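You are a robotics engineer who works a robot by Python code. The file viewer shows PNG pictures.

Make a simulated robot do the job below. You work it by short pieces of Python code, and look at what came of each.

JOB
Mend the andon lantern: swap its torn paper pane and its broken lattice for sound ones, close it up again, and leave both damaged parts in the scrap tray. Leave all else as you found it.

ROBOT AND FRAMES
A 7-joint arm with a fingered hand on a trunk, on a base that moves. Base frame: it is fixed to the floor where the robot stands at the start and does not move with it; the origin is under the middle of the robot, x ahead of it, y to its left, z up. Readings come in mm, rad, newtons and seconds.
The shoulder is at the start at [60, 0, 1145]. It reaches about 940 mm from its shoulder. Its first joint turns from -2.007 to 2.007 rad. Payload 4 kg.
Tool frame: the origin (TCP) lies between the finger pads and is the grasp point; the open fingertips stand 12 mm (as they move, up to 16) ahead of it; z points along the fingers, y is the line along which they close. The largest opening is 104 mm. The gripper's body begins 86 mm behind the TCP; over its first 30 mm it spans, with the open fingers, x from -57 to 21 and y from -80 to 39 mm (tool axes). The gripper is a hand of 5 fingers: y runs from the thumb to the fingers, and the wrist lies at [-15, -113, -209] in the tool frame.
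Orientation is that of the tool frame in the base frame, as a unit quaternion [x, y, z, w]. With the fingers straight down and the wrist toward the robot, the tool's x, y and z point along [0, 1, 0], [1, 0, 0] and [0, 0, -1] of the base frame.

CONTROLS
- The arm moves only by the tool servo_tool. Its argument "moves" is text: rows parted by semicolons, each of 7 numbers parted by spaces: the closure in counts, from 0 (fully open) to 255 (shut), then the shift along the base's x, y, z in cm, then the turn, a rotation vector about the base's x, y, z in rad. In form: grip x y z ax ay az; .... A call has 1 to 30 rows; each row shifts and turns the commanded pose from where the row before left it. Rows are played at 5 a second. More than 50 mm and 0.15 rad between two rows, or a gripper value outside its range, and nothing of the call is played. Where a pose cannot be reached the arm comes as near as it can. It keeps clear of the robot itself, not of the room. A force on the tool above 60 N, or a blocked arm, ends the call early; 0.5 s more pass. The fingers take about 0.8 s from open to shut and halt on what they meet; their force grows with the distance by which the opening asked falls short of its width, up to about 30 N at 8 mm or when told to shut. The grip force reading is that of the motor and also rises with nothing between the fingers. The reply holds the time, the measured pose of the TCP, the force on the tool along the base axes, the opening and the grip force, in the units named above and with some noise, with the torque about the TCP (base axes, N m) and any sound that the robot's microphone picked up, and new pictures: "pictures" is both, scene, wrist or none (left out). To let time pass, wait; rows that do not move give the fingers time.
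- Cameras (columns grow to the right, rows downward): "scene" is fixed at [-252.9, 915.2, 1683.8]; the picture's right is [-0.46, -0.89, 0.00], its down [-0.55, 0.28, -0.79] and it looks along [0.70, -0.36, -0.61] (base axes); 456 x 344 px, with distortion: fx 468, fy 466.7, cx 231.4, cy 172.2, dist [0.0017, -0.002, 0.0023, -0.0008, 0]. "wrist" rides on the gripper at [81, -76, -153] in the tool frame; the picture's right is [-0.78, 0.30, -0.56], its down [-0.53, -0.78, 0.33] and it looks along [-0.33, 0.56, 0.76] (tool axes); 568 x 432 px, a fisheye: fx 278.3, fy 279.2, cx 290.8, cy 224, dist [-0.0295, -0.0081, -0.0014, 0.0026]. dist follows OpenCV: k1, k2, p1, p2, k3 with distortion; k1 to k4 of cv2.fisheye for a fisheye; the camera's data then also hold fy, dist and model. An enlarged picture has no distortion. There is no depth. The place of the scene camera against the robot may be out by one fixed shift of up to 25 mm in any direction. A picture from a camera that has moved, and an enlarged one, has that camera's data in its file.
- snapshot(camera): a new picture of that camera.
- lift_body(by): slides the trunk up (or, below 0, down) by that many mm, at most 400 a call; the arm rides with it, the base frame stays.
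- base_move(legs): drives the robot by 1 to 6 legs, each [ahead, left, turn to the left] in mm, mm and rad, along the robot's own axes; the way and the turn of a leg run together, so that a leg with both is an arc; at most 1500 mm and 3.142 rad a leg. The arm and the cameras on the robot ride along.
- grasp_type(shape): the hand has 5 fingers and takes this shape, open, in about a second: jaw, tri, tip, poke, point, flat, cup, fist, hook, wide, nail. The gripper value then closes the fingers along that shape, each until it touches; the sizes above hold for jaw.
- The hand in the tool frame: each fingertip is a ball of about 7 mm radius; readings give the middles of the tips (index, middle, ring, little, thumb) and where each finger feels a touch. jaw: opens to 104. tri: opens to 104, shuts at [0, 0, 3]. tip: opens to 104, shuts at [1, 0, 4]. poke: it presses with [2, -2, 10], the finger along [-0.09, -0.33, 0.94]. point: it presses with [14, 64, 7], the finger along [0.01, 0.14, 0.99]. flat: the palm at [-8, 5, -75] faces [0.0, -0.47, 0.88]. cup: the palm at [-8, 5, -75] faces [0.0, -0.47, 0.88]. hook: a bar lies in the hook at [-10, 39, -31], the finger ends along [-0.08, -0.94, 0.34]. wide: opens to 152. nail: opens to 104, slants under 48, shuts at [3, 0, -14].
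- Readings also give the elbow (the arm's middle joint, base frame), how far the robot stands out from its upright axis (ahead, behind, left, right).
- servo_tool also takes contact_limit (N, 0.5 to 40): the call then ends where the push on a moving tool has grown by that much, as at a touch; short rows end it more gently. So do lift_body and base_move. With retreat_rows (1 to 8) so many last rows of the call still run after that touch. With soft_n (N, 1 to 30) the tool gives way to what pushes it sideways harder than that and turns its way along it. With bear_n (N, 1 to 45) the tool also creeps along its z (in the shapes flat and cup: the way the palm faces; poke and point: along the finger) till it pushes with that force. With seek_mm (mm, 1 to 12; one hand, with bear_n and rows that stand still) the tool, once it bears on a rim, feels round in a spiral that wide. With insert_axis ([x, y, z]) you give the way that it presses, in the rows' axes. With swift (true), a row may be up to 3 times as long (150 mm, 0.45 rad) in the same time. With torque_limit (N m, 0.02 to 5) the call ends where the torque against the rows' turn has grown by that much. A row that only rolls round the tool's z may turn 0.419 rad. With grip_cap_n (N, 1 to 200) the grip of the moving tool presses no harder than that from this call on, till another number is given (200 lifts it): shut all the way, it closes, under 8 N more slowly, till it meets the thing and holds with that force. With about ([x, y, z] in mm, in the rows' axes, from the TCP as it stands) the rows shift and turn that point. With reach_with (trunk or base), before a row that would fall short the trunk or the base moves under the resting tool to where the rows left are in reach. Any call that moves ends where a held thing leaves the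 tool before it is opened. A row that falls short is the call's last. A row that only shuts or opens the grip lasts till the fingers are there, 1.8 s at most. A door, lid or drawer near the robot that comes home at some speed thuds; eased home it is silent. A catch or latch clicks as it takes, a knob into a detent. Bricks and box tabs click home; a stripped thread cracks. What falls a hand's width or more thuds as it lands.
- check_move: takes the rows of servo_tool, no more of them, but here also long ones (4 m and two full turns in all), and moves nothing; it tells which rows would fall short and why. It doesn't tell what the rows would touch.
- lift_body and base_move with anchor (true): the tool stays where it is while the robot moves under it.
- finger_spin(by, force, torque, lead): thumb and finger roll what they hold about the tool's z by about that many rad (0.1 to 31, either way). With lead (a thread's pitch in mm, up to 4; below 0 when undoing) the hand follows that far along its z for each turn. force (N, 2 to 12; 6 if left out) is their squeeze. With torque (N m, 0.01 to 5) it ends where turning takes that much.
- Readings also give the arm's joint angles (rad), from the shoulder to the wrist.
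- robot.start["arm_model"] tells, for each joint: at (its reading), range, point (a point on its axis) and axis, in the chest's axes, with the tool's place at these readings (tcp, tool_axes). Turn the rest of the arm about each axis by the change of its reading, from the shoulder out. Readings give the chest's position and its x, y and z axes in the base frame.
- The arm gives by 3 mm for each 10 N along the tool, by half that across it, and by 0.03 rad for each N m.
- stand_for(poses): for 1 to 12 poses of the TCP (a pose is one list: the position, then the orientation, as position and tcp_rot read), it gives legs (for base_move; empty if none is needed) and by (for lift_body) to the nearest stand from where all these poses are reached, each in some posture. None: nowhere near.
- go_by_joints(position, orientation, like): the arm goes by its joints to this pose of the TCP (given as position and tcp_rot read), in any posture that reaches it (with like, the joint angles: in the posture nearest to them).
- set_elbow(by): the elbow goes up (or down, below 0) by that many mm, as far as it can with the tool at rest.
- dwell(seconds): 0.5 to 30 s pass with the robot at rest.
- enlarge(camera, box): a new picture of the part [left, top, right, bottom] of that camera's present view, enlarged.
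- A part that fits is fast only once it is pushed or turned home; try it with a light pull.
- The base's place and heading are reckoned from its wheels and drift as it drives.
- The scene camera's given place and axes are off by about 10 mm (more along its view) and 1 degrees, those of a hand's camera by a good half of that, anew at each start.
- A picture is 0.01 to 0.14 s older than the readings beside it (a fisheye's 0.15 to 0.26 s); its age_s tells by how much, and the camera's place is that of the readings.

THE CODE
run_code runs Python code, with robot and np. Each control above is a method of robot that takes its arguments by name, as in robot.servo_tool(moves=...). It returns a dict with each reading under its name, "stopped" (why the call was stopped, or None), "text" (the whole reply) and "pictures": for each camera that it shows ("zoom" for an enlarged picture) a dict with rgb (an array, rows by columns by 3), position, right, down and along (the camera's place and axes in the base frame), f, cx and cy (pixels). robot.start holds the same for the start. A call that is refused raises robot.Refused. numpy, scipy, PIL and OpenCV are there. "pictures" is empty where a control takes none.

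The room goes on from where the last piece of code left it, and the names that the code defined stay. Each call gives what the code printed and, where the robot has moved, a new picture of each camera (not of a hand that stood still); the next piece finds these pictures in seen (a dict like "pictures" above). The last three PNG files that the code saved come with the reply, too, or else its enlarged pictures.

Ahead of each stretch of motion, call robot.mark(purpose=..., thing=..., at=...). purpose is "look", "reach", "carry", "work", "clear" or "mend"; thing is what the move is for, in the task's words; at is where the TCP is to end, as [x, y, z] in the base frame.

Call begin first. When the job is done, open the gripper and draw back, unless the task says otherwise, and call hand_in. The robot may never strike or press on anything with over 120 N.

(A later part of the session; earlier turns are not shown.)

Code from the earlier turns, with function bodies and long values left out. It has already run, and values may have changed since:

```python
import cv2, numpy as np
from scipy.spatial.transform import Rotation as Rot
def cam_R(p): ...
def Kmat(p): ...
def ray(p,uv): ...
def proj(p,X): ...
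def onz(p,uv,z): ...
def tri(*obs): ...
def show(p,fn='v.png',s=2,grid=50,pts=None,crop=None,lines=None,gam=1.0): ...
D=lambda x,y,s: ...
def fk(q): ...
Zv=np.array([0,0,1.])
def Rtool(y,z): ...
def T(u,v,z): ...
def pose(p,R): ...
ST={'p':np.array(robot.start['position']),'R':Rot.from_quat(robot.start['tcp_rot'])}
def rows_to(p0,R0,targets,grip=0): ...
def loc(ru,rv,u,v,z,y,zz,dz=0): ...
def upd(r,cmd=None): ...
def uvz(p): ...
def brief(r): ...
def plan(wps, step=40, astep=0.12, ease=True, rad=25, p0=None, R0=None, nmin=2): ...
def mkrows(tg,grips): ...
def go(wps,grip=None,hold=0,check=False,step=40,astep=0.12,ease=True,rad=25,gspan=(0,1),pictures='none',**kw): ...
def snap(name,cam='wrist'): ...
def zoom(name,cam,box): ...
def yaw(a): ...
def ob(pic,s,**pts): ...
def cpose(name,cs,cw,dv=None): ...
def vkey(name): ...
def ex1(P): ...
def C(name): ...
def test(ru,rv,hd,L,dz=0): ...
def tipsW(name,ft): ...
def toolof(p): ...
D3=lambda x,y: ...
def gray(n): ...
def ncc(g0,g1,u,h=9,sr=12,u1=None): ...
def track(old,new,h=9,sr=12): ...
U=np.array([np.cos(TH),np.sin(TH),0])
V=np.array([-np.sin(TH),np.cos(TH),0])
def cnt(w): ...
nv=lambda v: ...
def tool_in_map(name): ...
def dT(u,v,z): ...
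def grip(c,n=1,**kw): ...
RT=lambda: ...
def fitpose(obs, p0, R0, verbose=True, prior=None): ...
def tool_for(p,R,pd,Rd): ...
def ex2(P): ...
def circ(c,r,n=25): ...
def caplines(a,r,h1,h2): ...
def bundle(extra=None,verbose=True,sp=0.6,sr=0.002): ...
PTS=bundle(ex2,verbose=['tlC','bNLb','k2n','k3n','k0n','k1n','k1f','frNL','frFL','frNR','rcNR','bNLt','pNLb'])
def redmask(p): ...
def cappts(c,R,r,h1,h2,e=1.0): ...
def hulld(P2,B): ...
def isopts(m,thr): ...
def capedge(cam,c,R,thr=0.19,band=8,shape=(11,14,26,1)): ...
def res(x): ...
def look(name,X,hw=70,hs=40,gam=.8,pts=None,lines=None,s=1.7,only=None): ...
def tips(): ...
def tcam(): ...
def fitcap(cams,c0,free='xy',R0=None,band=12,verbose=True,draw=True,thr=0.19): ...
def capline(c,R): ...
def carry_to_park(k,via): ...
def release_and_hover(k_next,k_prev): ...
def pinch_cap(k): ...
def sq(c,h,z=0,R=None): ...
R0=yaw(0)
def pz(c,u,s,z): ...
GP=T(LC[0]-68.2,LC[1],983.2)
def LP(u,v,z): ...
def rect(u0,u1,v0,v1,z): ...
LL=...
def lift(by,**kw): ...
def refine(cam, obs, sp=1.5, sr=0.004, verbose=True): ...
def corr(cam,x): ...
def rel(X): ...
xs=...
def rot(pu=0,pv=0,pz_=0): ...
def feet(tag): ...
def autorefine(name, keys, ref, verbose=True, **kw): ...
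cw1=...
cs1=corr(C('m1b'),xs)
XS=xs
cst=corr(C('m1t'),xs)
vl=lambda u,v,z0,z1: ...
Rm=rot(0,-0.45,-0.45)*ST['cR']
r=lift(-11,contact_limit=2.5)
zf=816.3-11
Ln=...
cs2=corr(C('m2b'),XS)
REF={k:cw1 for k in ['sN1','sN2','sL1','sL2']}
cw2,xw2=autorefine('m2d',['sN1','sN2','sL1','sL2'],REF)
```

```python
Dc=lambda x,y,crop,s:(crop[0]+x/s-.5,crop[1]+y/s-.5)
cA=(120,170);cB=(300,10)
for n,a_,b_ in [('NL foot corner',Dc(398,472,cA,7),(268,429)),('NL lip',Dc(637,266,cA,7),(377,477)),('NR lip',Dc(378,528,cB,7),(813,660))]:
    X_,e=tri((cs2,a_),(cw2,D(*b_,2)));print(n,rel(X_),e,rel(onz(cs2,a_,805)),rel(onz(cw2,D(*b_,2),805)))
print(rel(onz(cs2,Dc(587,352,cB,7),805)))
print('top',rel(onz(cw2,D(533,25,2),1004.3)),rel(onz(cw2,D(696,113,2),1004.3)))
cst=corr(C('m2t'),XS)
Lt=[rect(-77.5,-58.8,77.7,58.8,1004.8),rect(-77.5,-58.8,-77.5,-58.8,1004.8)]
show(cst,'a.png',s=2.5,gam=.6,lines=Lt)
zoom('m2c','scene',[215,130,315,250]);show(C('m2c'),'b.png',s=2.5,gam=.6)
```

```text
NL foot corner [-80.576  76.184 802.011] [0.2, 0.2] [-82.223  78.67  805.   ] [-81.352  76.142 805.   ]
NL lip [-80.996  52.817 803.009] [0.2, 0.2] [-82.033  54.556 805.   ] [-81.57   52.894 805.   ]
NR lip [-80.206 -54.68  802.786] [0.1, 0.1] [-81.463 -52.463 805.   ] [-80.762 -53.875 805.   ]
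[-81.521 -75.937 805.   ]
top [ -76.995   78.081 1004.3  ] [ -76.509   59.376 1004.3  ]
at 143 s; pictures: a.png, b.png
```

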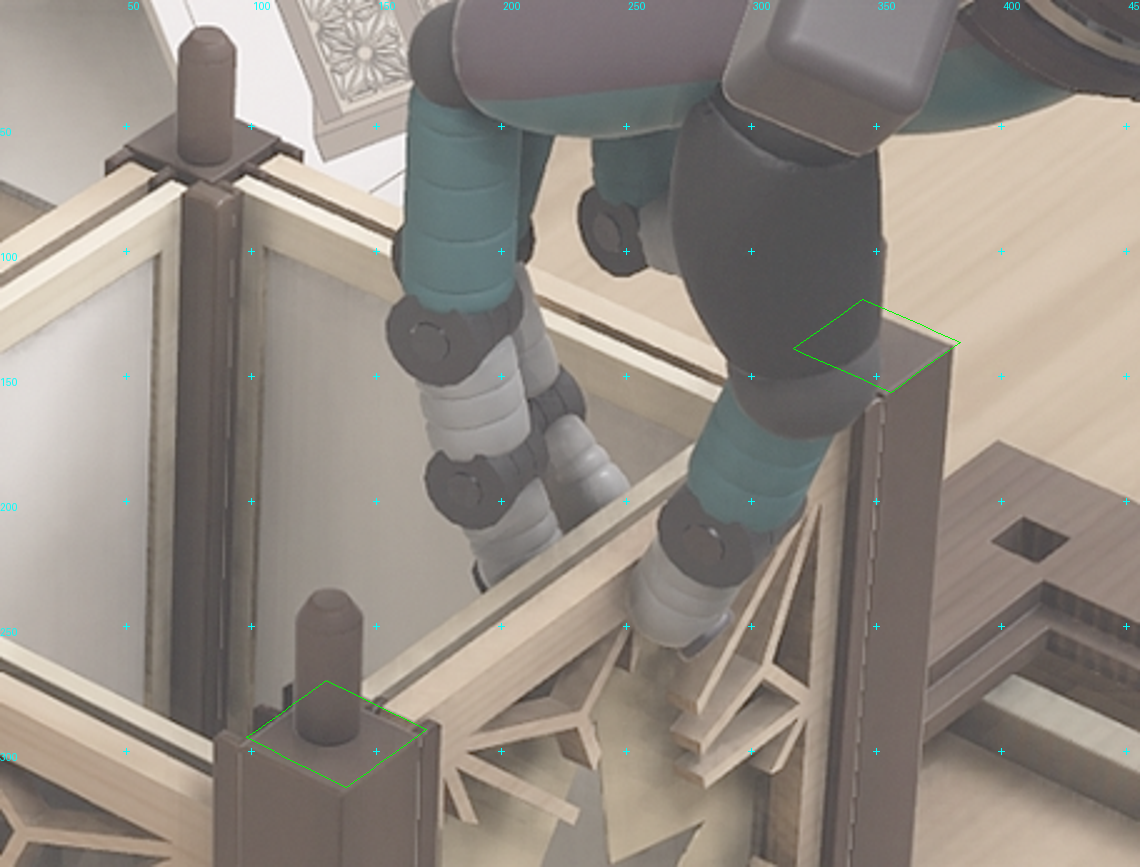

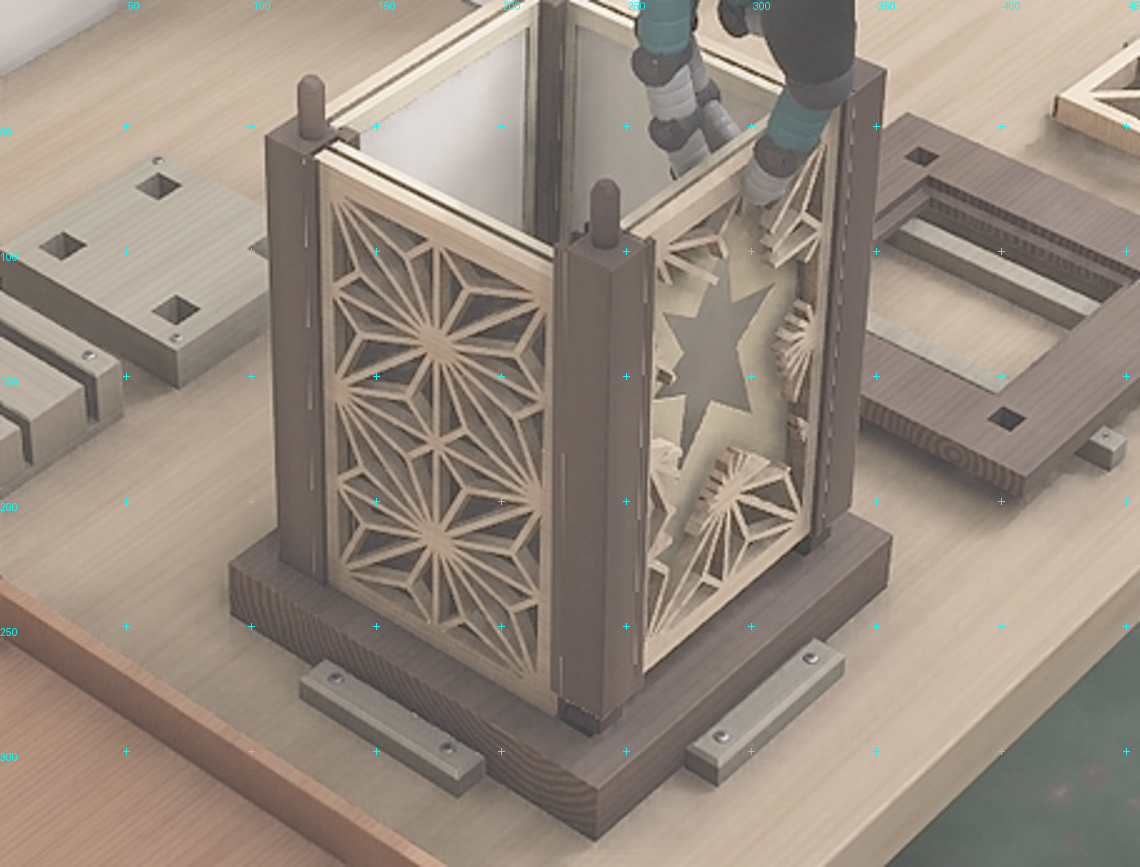

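```python
Rm=rot(0.3,-1.4,0)*ST['cR']
r=go([(dT(-0.3,0,2.5),ST['cR']),(dT(-0.7,0,2.5),Rm)],step=1.3,astep=0.006,ease=False,rad=0.5,hold=3);print(r['fingertips'])
def feet2(tag,zf):
    feet(tag)
    Ln=[rect(-77.5,-58.8,77.7,58.8,zf),rect(-77.5,-58.8,-77.5,-58.8,zf),rect(-73.3,-58.8,73.3,58.8,786.3),rect(-73.3,-58.8,-73.3,-58.8,786.3)]
    cs2=corr(C(tag+'b'),XS)
    cw2,xw2=autorefine(tag+'d',['sN1','sN2','sL1','sL2'],REF)
    show(cs2,'a.png',s=7,crop=(120,170,250,270),gam=.45,grid=0,lines=Ln);show(cs2,'b.png',s=7,crop=(300,10,430,120),gam=.45,grid=0,lines=Ln);show(cw2,'c.png',s=2,gam=.5,grid=0,lines=Ln+[rect(-77.5,-58.8,77.7,58.8,zf+201)])
    return cs2,cw2
cs2,cw2=feet2('m3',805)
```

```text
t 144.9 stop None uvz [ 611.601  153.467 1006.2  ] err [-0.734  0.218 -1.584] [ 0.003 -0.    -0.001] F [ 0.222  0.026 -2.   ] Tq [-0.035 -0.009 -0.01 ] w 5.2 ff 2.4 q [-0.185, 0.208, -0.265, 2.407, -0.414, -0.201, 0.424] chest [113.8, 206.6, 1164.2]
{'mean force': [0.22, 0.03, -1.48], 'touch': [[8.3, 4.2, 3.6], [-8.6, 5.7, 2.6], None, None, [-0.4, -7.8, 4.5]], "joints allow a turn about the tool's z of": [0.0, 0.0]}
[[9.7, 9.1, 4.3], [-8.5, 10.5, 3.9], [-25.0, -6.2, -59.8], [-36.5, -6.9, -65.8], [-0.3, -13.1, 3.8]]
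refine [-0.4  -0.56  0.49] [-0.002  0.     0.001] [-0.   0.   0.1  0.  -0.1  0.  -0.  -0. ]
at 145 s; pictures: scene, wrist, a.png, b.png, c.png
```

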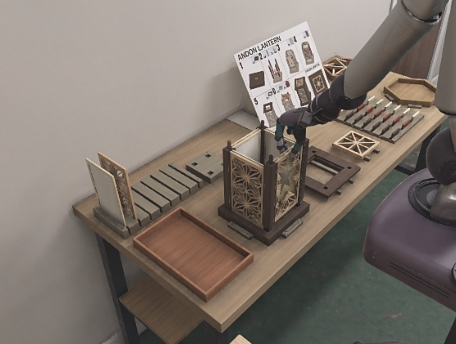

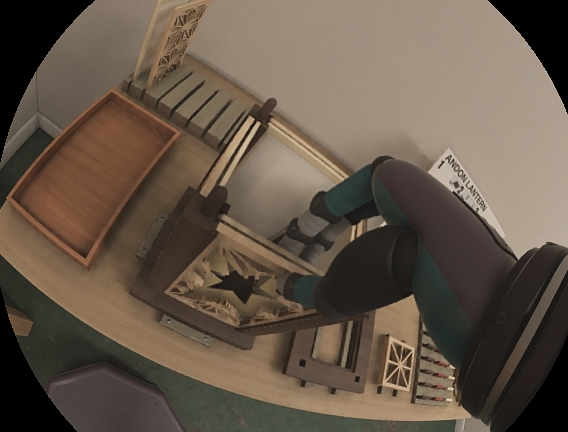

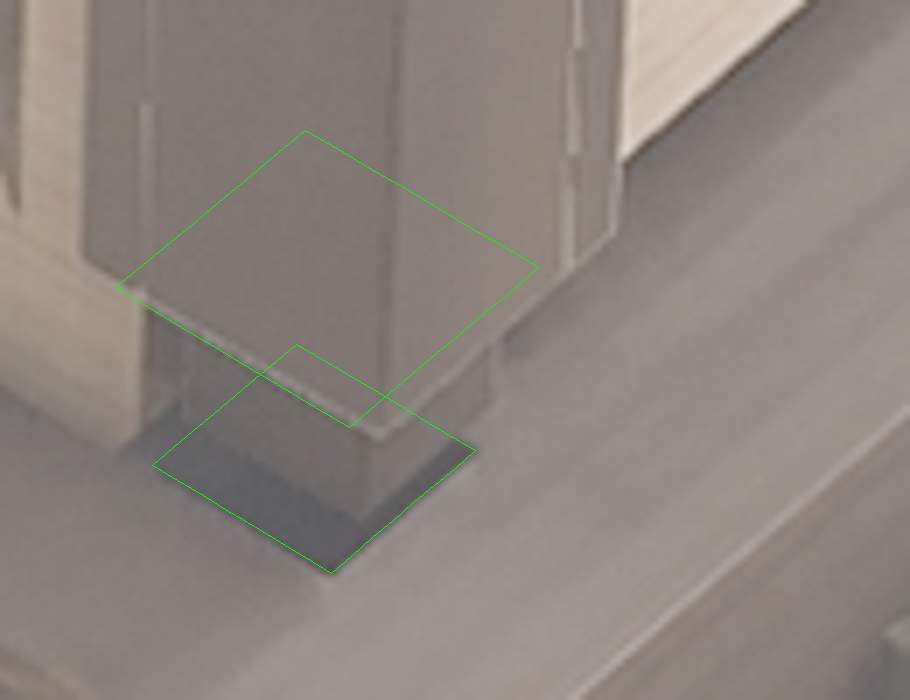

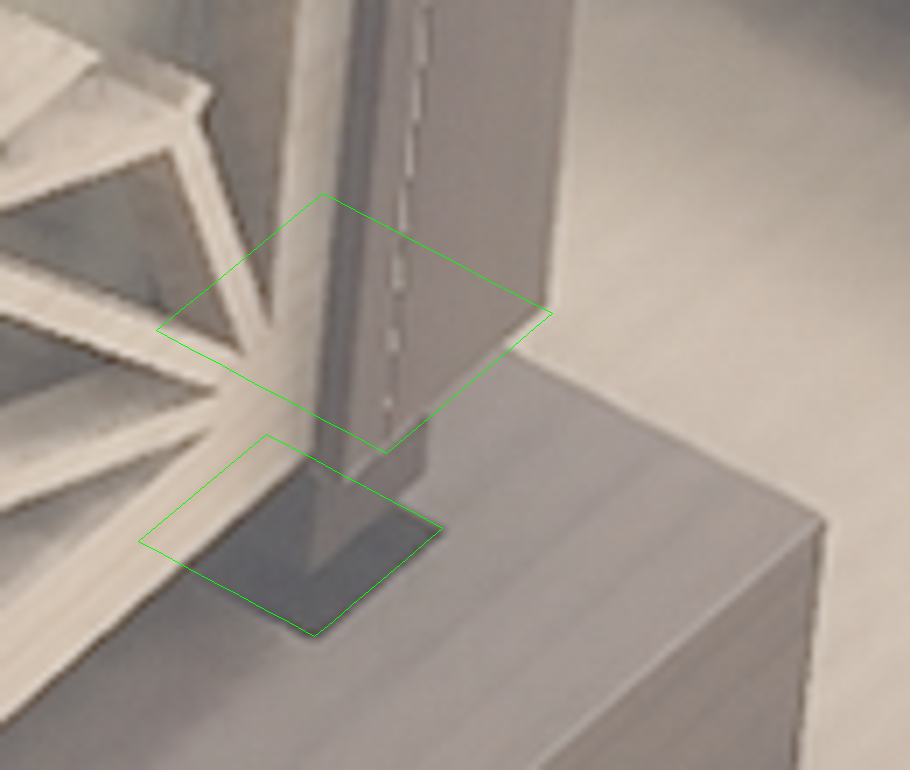

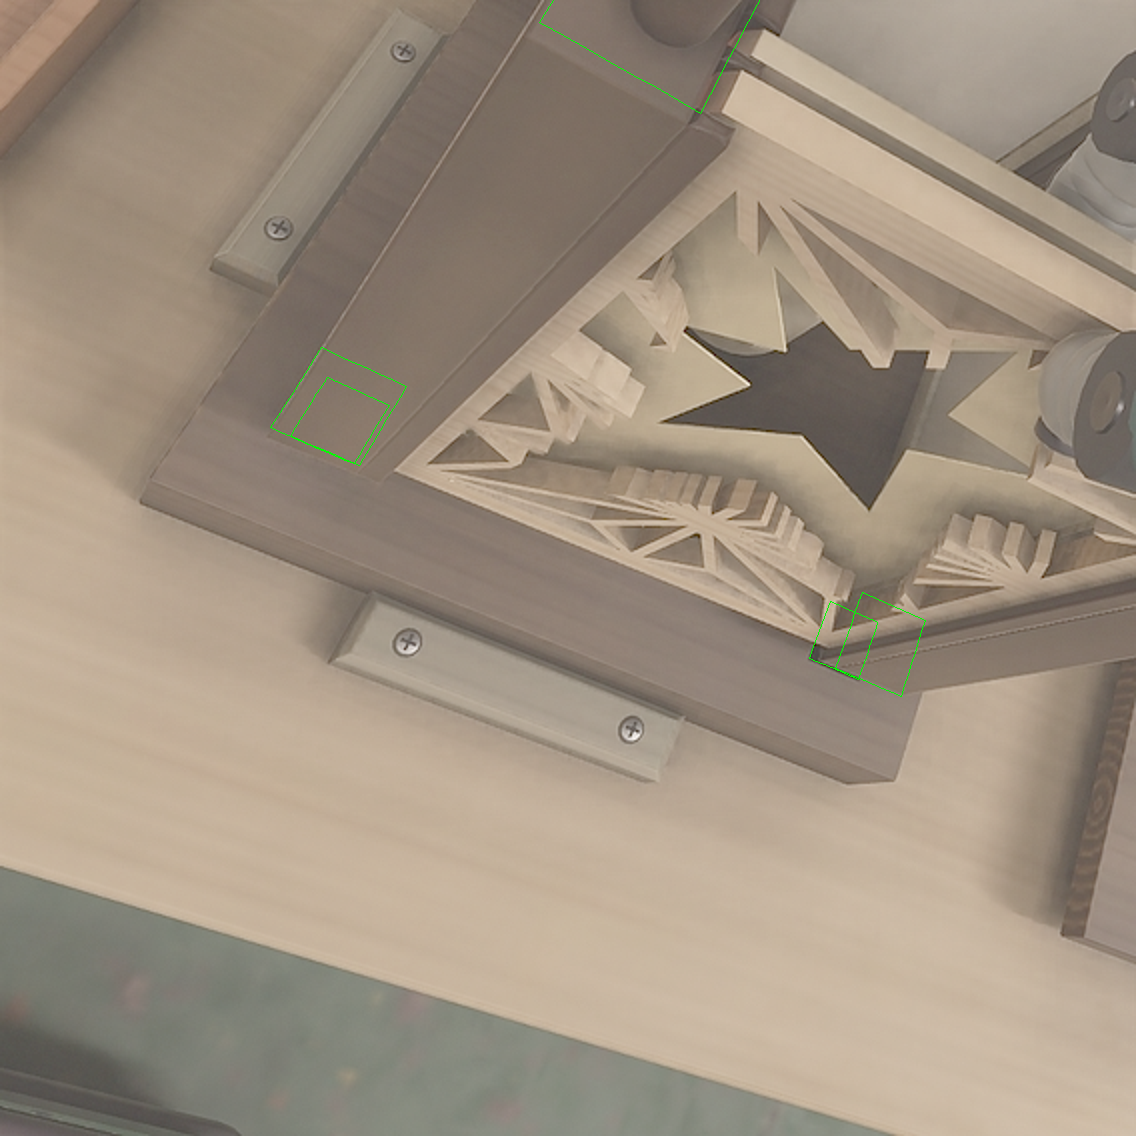

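```python
Rm=rot(0.1,-0.4,-0.6)*ST['cR']
r=go([(dT(0,0,0),Rm)],step=1.3,astep=0.005,ease=False,hold=0)
r=go([(dT(0,0,-8),Rm)],step=1.5,ease=False,hold=2,contact_limit=3);print(r['fingertips'])
cs2,cw2=feet2('m4',797)
```

```text
t 145.9 stop None uvz [ 612.105  153.391 1006.3  ] err [-0.229  0.142 -1.484] [-0.001 -0.004 -0.   ] F [ 0.037 -1.076 -1.1  ] Tq [ 0.009 -0.035 -0.03 ] w 5.1 ff 3.0 q [-0.223, 0.211, -0.302, 2.414, -0.365, -0.216, 0.389] chest [113.8, 206.6, 1164.2]
{'touch': [[9.2, 3.9, 5.3], [-9.6, 4.7, 3.4], None, None, [-0.3, -7.7, 3.4]], "joints allow a turn about the tool's z of": [0.0, 0.0]}
t 147.7 stop None uvz [613.72  153.446 997.   ] err [ 1.385  0.197 -2.784] [-0.001 -0.004 -0.   ] F [-0.4   -0.813 -1.2  ] Tq [ 0.022  0.003 -0.02 ] w 5.1 ff 2.9 q [-0.23, 0.243, -0.309, 2.416, -0.349, -0.248, 0.379] chest [113.8, 206.6, 1164.2]
{'mean force': [-0.27, -0.12, -1.71], 'touch': [[8.6, 3.9, 4.4], [-9.0, 4.1, 3.3], None, None, [0.2, -7.7, 4.2]], "joints allow a turn about the tool's z of": [0.0, 0.0]}
[[9.7, 9.1, 4.3], [-8.8, 11.9, 4.4], [-25.0, -6.2, -59.8], [-36.5, -6.9, -65.8], [-0.3, -13.1, 3.8]]
refine [-0.186  0.12   0.919] [ 0.    -0.     0.001] [-0.1  0.   0.1  0.  -0.1 -0.1  0.  -0. ]
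at 148 s; pictures: scene, wrist, a.png, b.png, c.png
```

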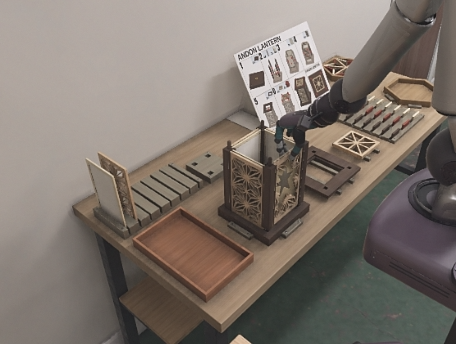

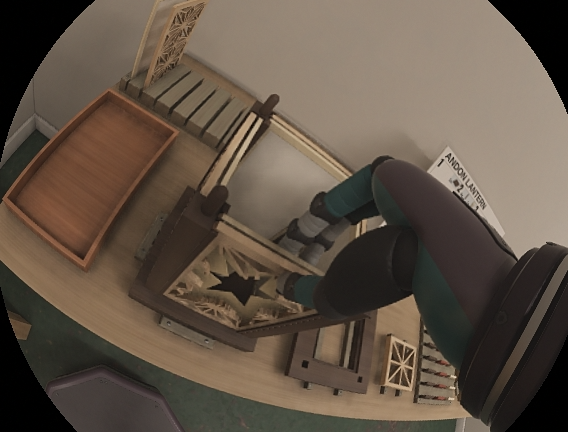

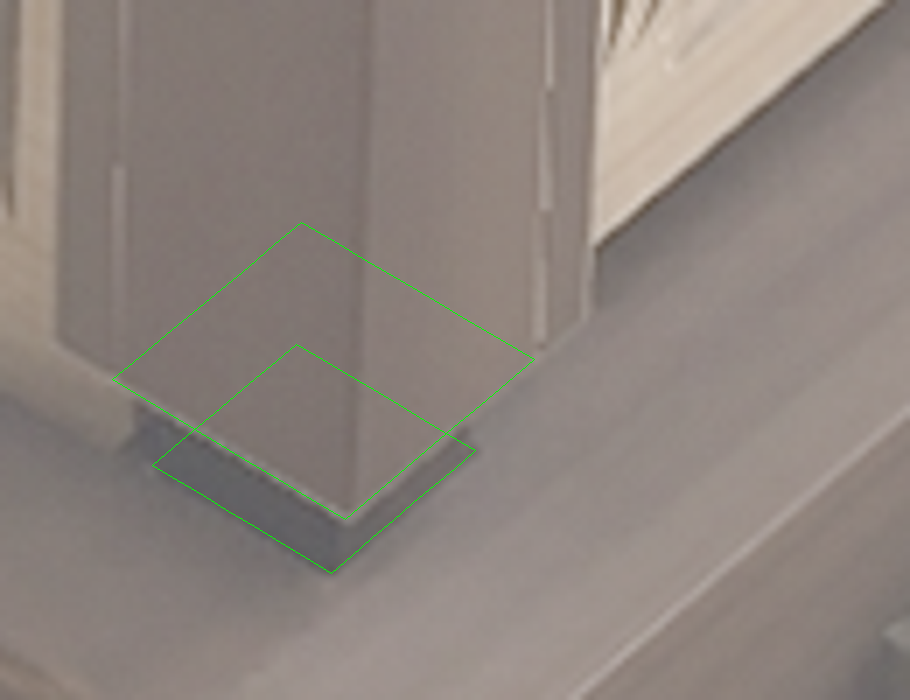

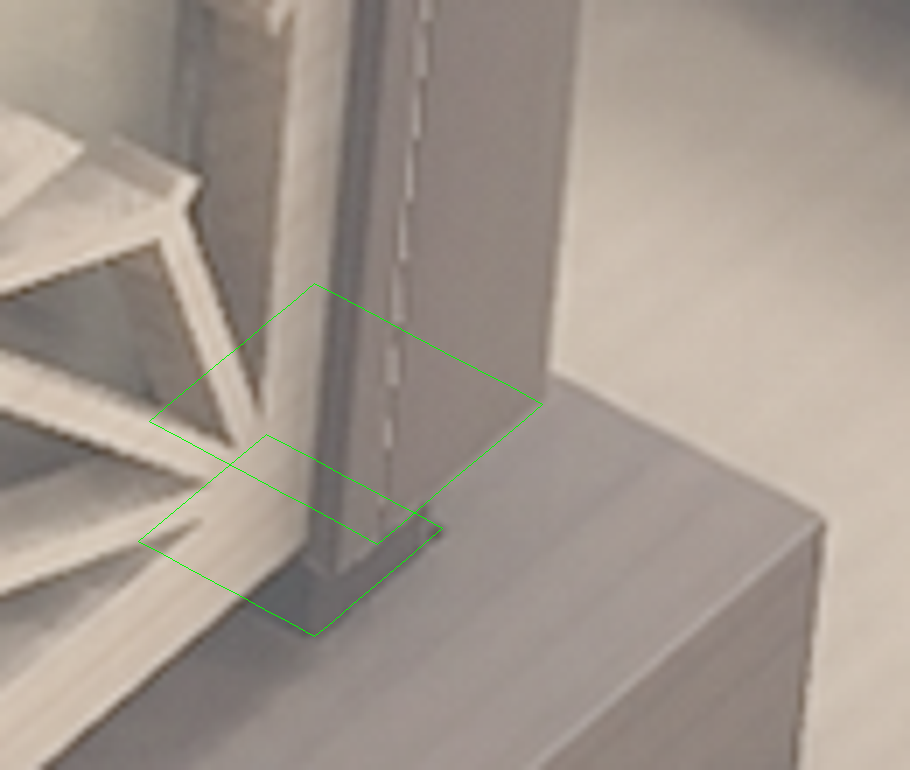

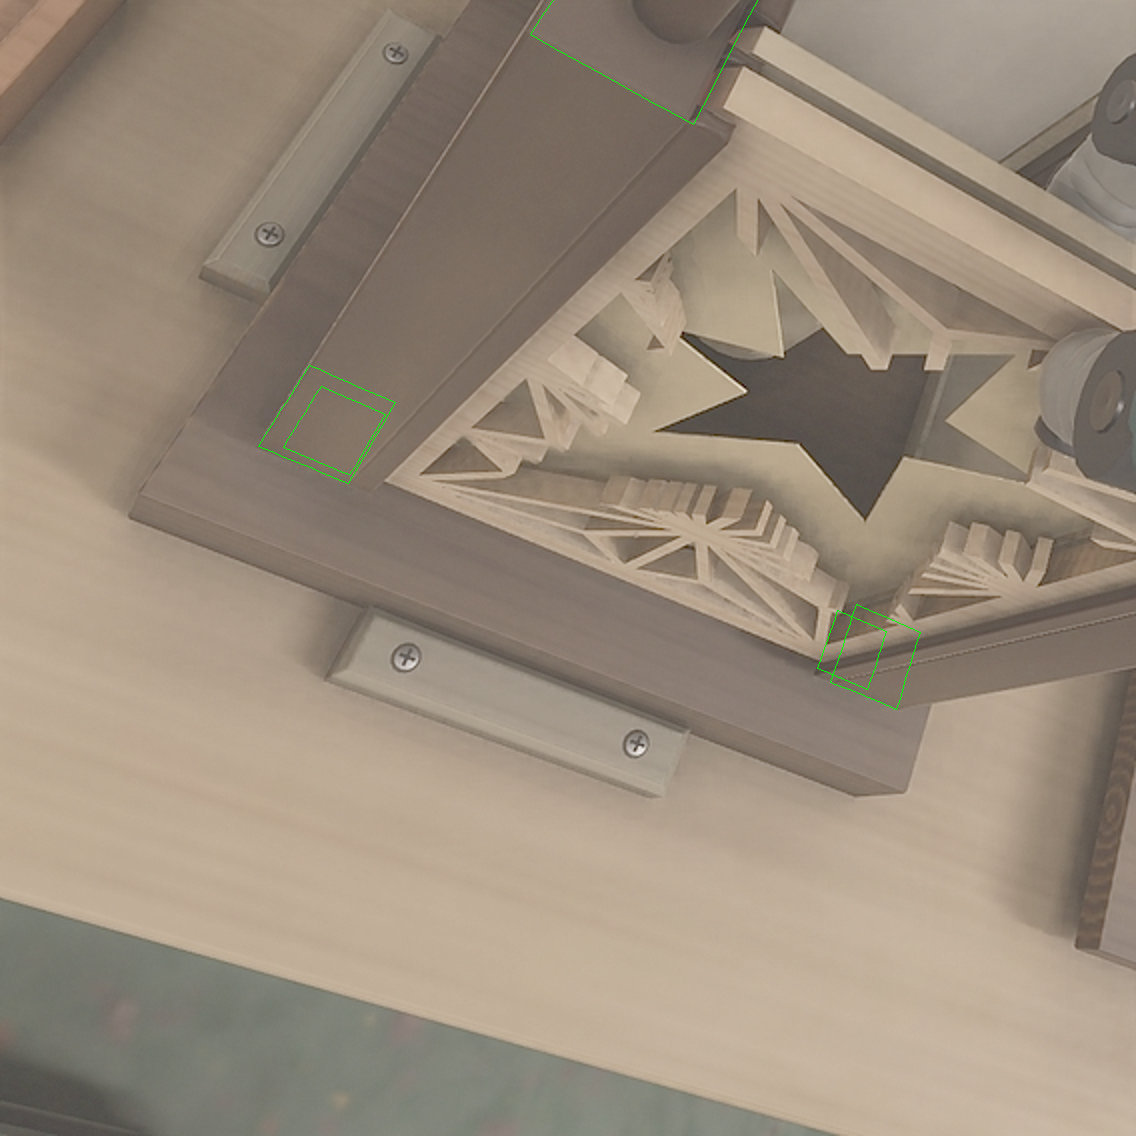

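```python
r=go([(dT(-0.6,0,-12.5),rot(0,0.8,0.3)*ST['cR'])],step=2,ease=False,hold=2,contact_limit=3);print(r['fingertips'])
cs2,cw2=feet2('m5',786.3)
show(corr(C('m5t'),XS),'b.png',s=2.5,gam=.6,lines=LL)
```

```text
t 150.0 stop None uvz [613.574 153.924 985.7  ] err [ 1.839  0.675 -1.584] [-0.001 -0.004 -0.005] F [-0.468 -1.001  1.2  ] Tq [-0.025  0.02   0.   ] w 5.4 ff 2.4 q [-0.236, 0.284, -0.312, 2.412, -0.333, -0.274, 0.374] chest [113.8, 206.5, 1164.2]
{'mean force': [0.29, -0.9, 0.39], 'touch': [[8.9, 4.6, 4.8], [-9.0, 5.7, 3.7], None, None, [0.6, -8.1, 3.3]], "joints allow a turn about the tool's z of": [4.014, -5.934]}
[[9.7, 9.1, 4.3], [-8.8, 11.9, 4.4], [-25.0, -6.2, -59.8], [-36.5, -6.9, -65.8], [-0.2, -13.8, 3.2]]
refine [ 0.451 -0.341  0.862] [-0.001 -0.002  0.001] [-0.  -0.   0.1  0.  -0.1 -0. ]
at 150 s; pictures: scene, wrist, a.png, c.png, b.png
```

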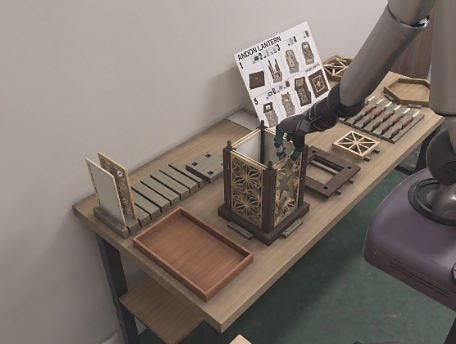

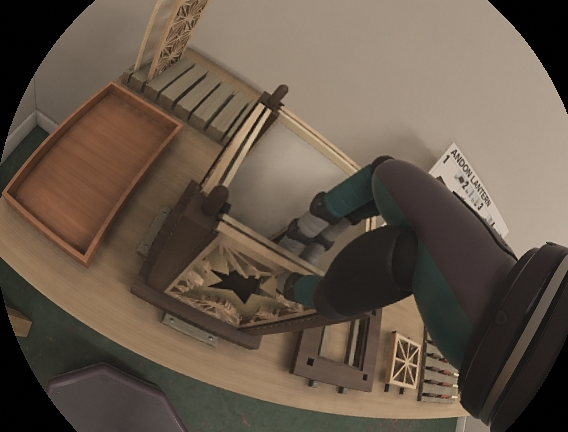

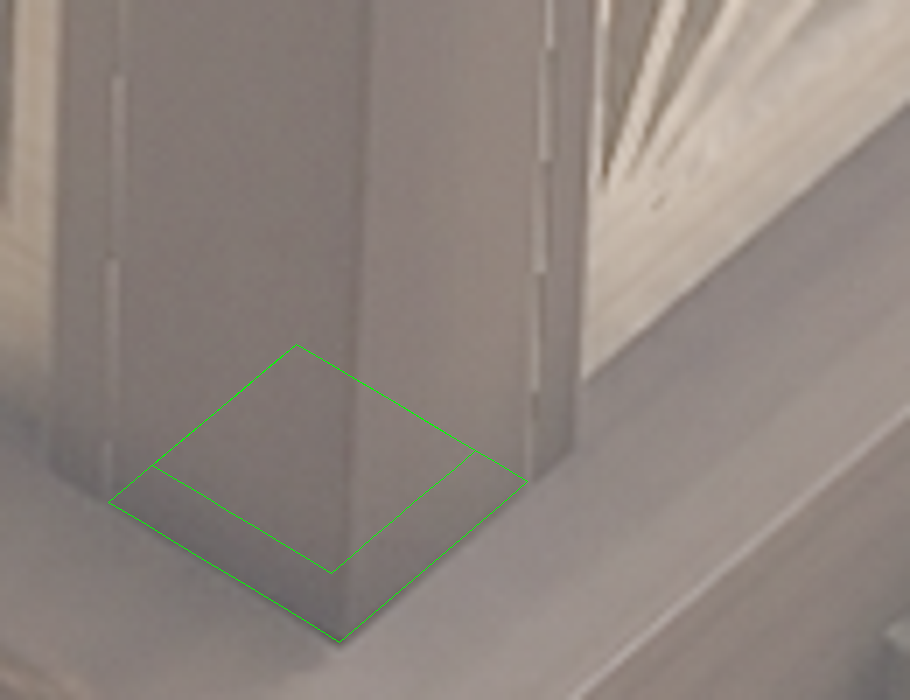

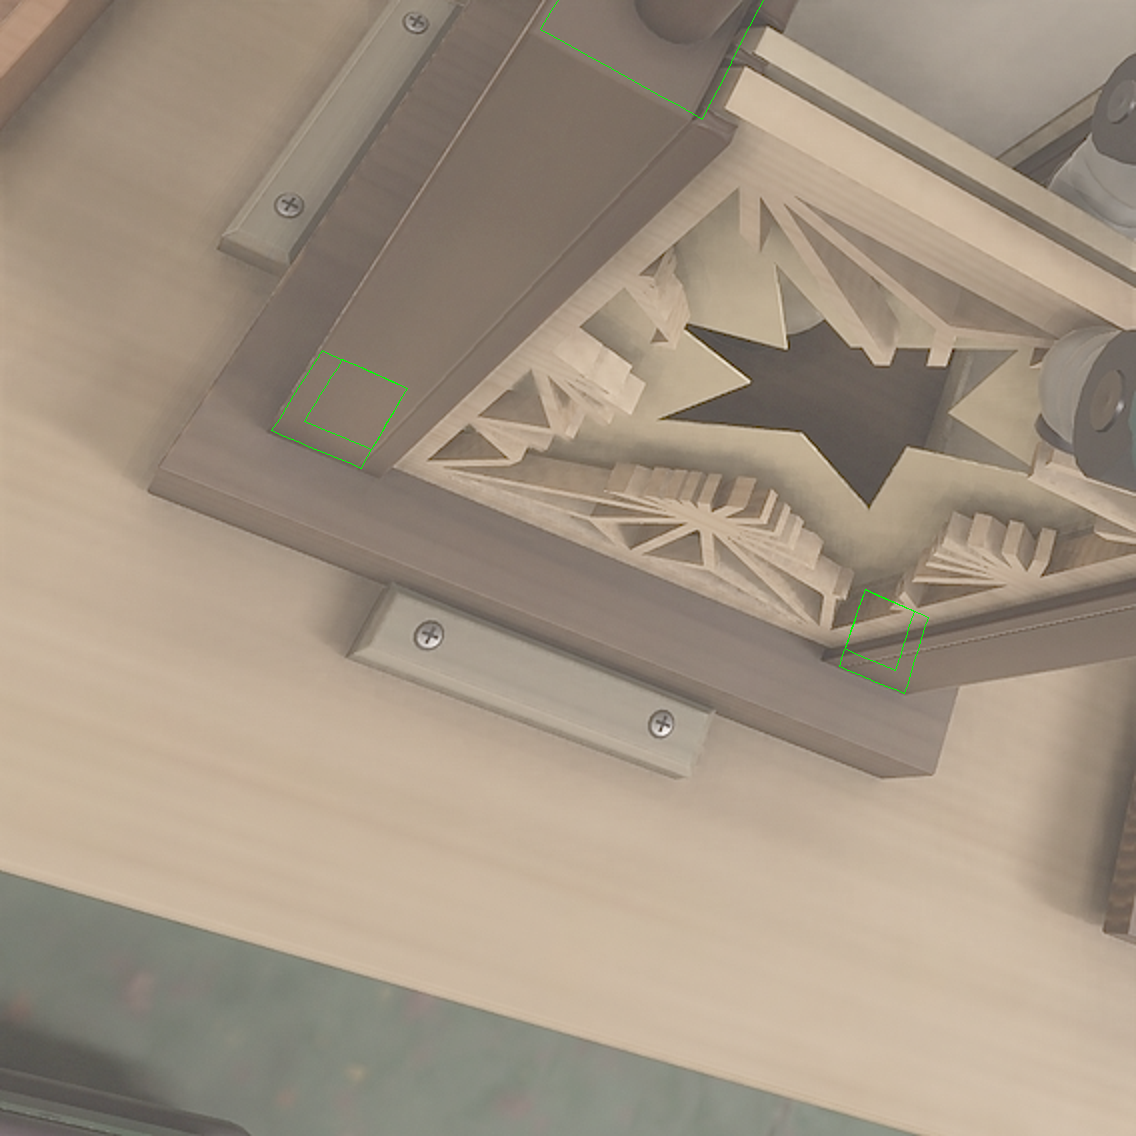

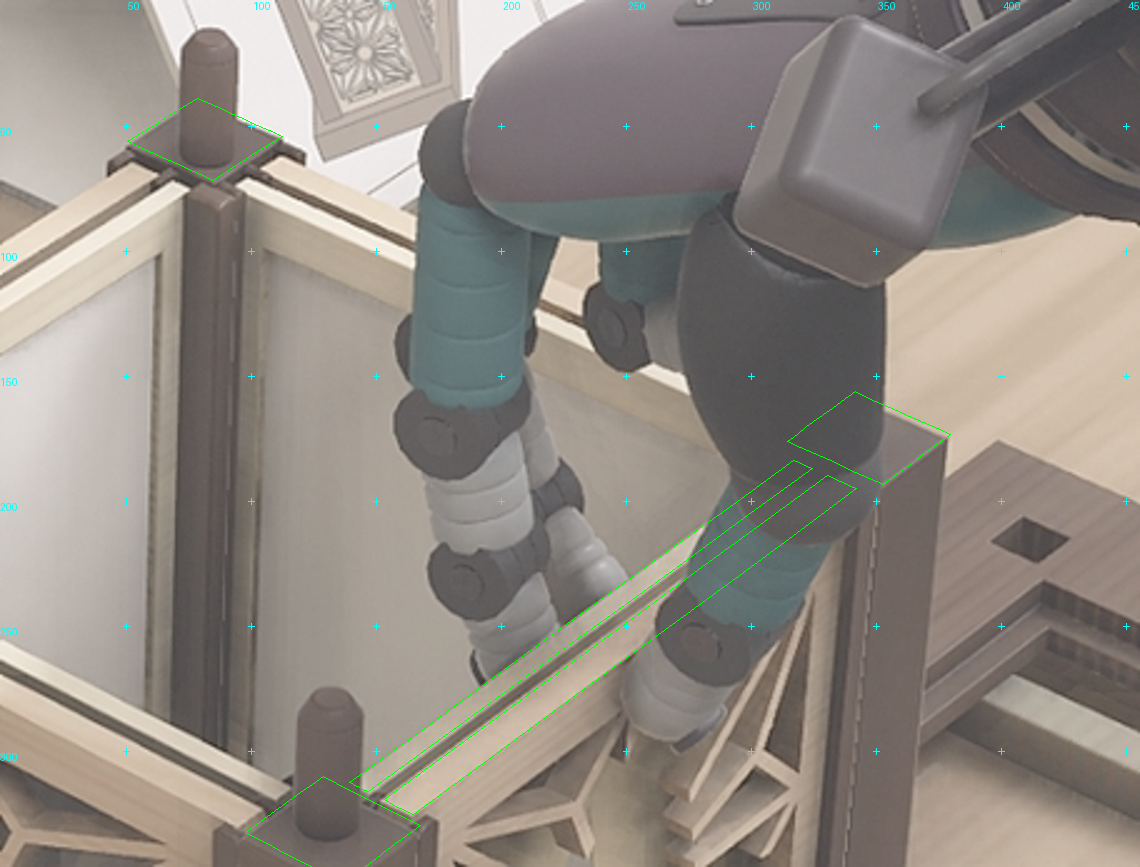

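```python
robot.mark(purpose='work',thing='broken lattice, slid up with the thumb',at=list(GP+T(7,0,24)))
r=grip(cnt(18),1)
RG=rot(0,-2,-0.8)*R0
r=go([(dT(5.5,0,-0.5),RG)],step=1.5,astep=0.01,ease=False,hold=3,contact_limit=2.5);print(r['fingertips'])
def topview(tag,lines=None):
    lines=LL if lines is None else lines
    zoom(tag+'t','scene',[215,110,320,190]);show(corr(C(tag+'t'),XS),'a.png',s=2.5,gam=.65,lines=lines)
    zoom(tag+'d','wrist',[125,170,335,365]);cw,xw=autorefine(tag+'d',['sN1','sN2','sL1','sL2'],REF);show(cw,'b.png',s=2,gam=.6,lines=lines)
    return cw,xw
cw,xw=topview('q1')
```

```text
t 151.4 stop None uvz [613.736 154.078 985.3  ] err [ 2.001  0.829 -1.984] [-0.001 -0.004 -0.005] F [ 0.144  0.692 -0.4  ] Tq [-0.001 -0.032 -0.01 ] w 16.7 ff 0.0 q [-0.236, 0.286, -0.312, 2.412, -0.333, -0.274, 0.374] chest [113.8, 206.6, 1164.2]
{'mean force': [-0.07, -0.35, 0.22], "joints allow a turn about the tool's z of": [4.014, -5.934]}
[[8.7, 16.3, 3.4], [-8.8, 16.4, 4.0], [-25.3, -7.3, -56.1], [-36.6, -7.9, -62.3], [-0.5, -17.1, 2.9]]
t 153.2 stop None uvz [617.399 155.094 983.3  ] err [ 0.164  1.845 -3.484] [-0.002 -0.001 -0.002] F [-0.556  0.52   0.2  ] Tq [0.007 0.019 0.02 ] w 18.6 ff 0.1 q [-0.197, 0.295, -0.271, 2.377, -0.393, -0.223, 0.401] chest [113.7, 206.6, 1164.2]
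{'mean force': [-0.33, -0.26, -0.13], 'touch': [None, None, None, None, [-0.1, -10.2, 3.5]], "joints allow a turn about the tool's z of": [3.84, -5.934]}
[[8.7, 16.3, 3.4], [-8.8, 16.4, 4.0], [-25.3, -7.3, -56.1], [-36.6, -7.9, -62.3], [-0.5, -17.1, 2.9]]
refine [ 0.695 -0.221 -0.292] [-0.001 -0.001  0.002] [ 0.  -0.2  0.   0.1 -0.2 -0.   0.1  0.1]
at 153 s; pictures: scene, wrist, a.png, b.png
```

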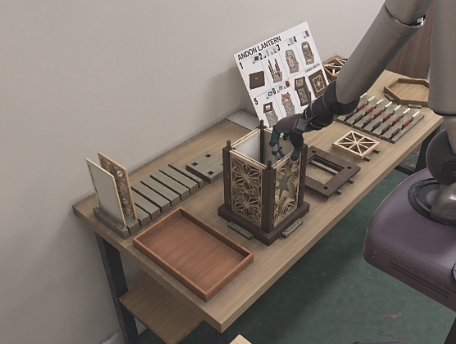

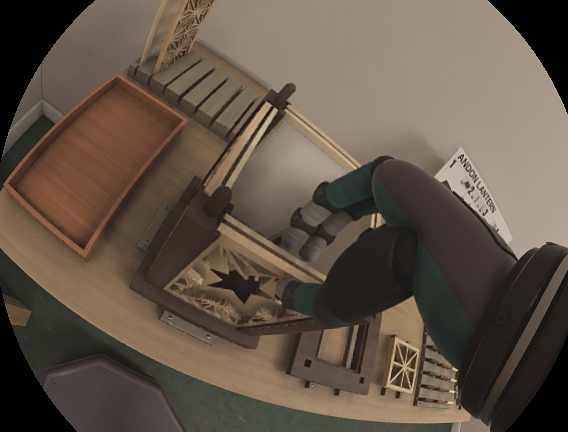

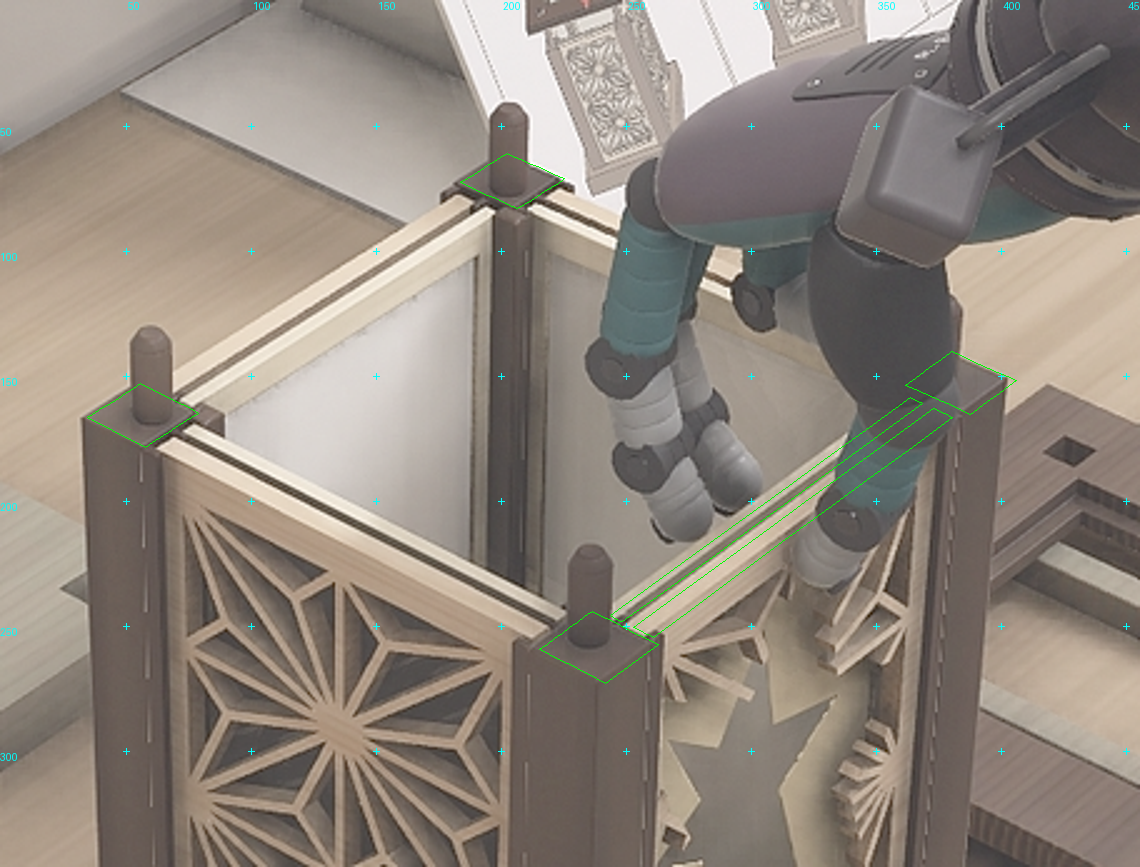

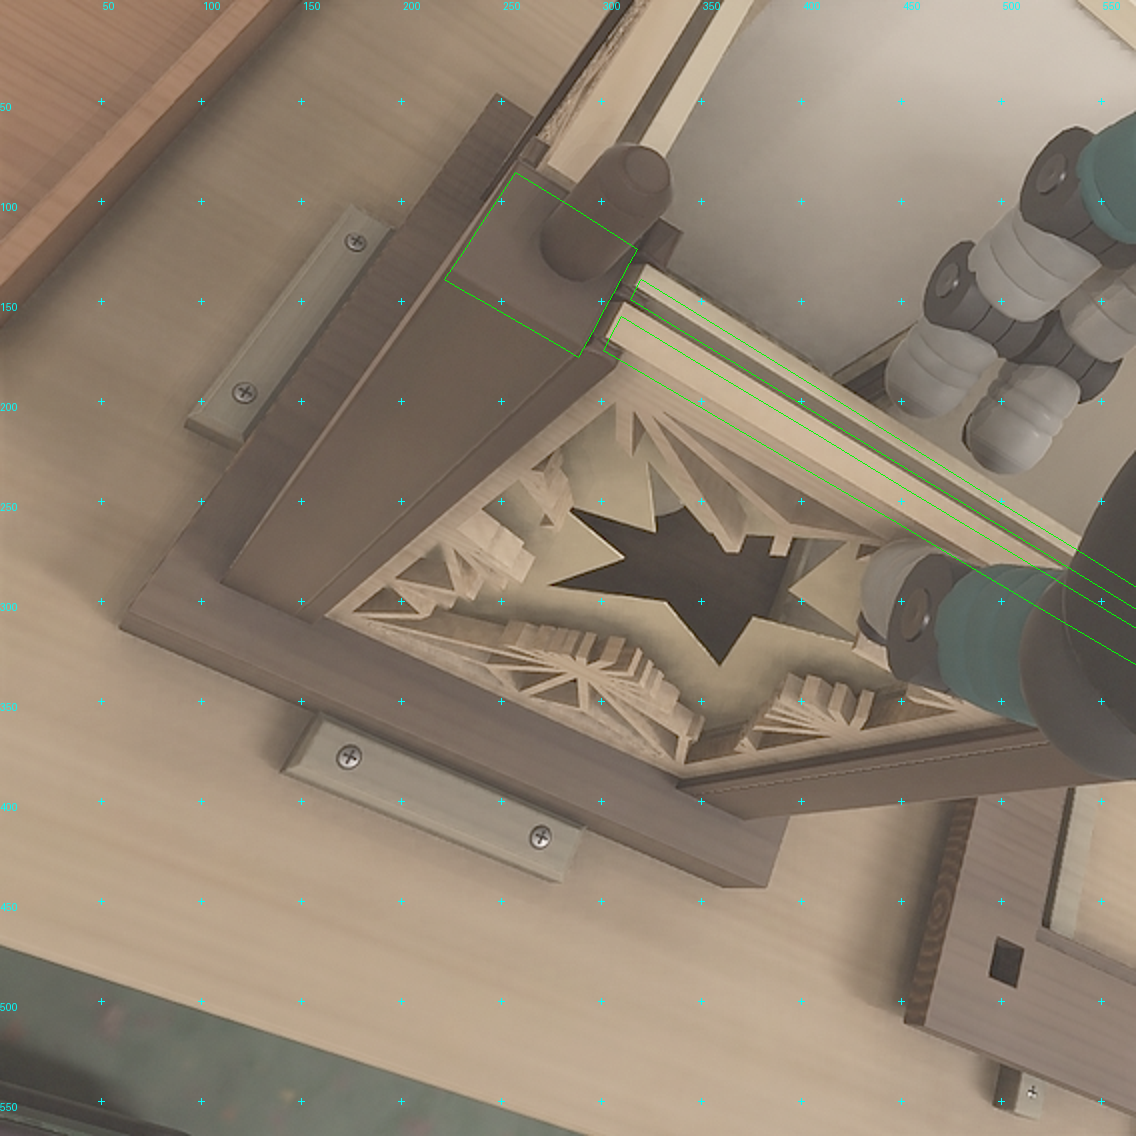

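```python
r=go([(dT(2.5,0,0),RG),(dT(3,0,10),RG)],step=2,ease=False,rad=0.5,hold=3,contact_limit=3);print(r['fingertips'])
cw,xw=topview('q2')
```

```text
t 155.4 stop None uvz [621.077 152.915 994.7  ] err [ 0.842 -0.334 -2.084] [-0.002 -0.001 -0.002] F [-0.214  0.29  -0.5  ] Tq [-0.012  0.026 -0.02 ] w 17.7 ff 0.1 q [-0.164, 0.26, -0.236, 2.365, -0.429, -0.176, 0.428] chest [113.7, 206.6, 1164.2]
{'mean force': [-0.42, 0.33, -0.12], 'touch': [None, None, None, None, [-0.1, -11.0, 7.3]], "joints allow a turn about the tool's z of": [0.0, 0.0]}
[[8.7, 16.3, 3.4], [-8.8, 16.4, 4.0], [-25.3, -7.3, -56.1], [-36.6, -7.9, -62.3], [-0.5, -17.1, 2.9]]
refine [-0.581 -0.669 -0.069] [-0.002  0.001 -0.   ] [ 0.1 -0.1  0.   0.1  0.   0.  -0.1  0.1]
at 155 s; pictures: scene, wrist, a.png, b.png
```

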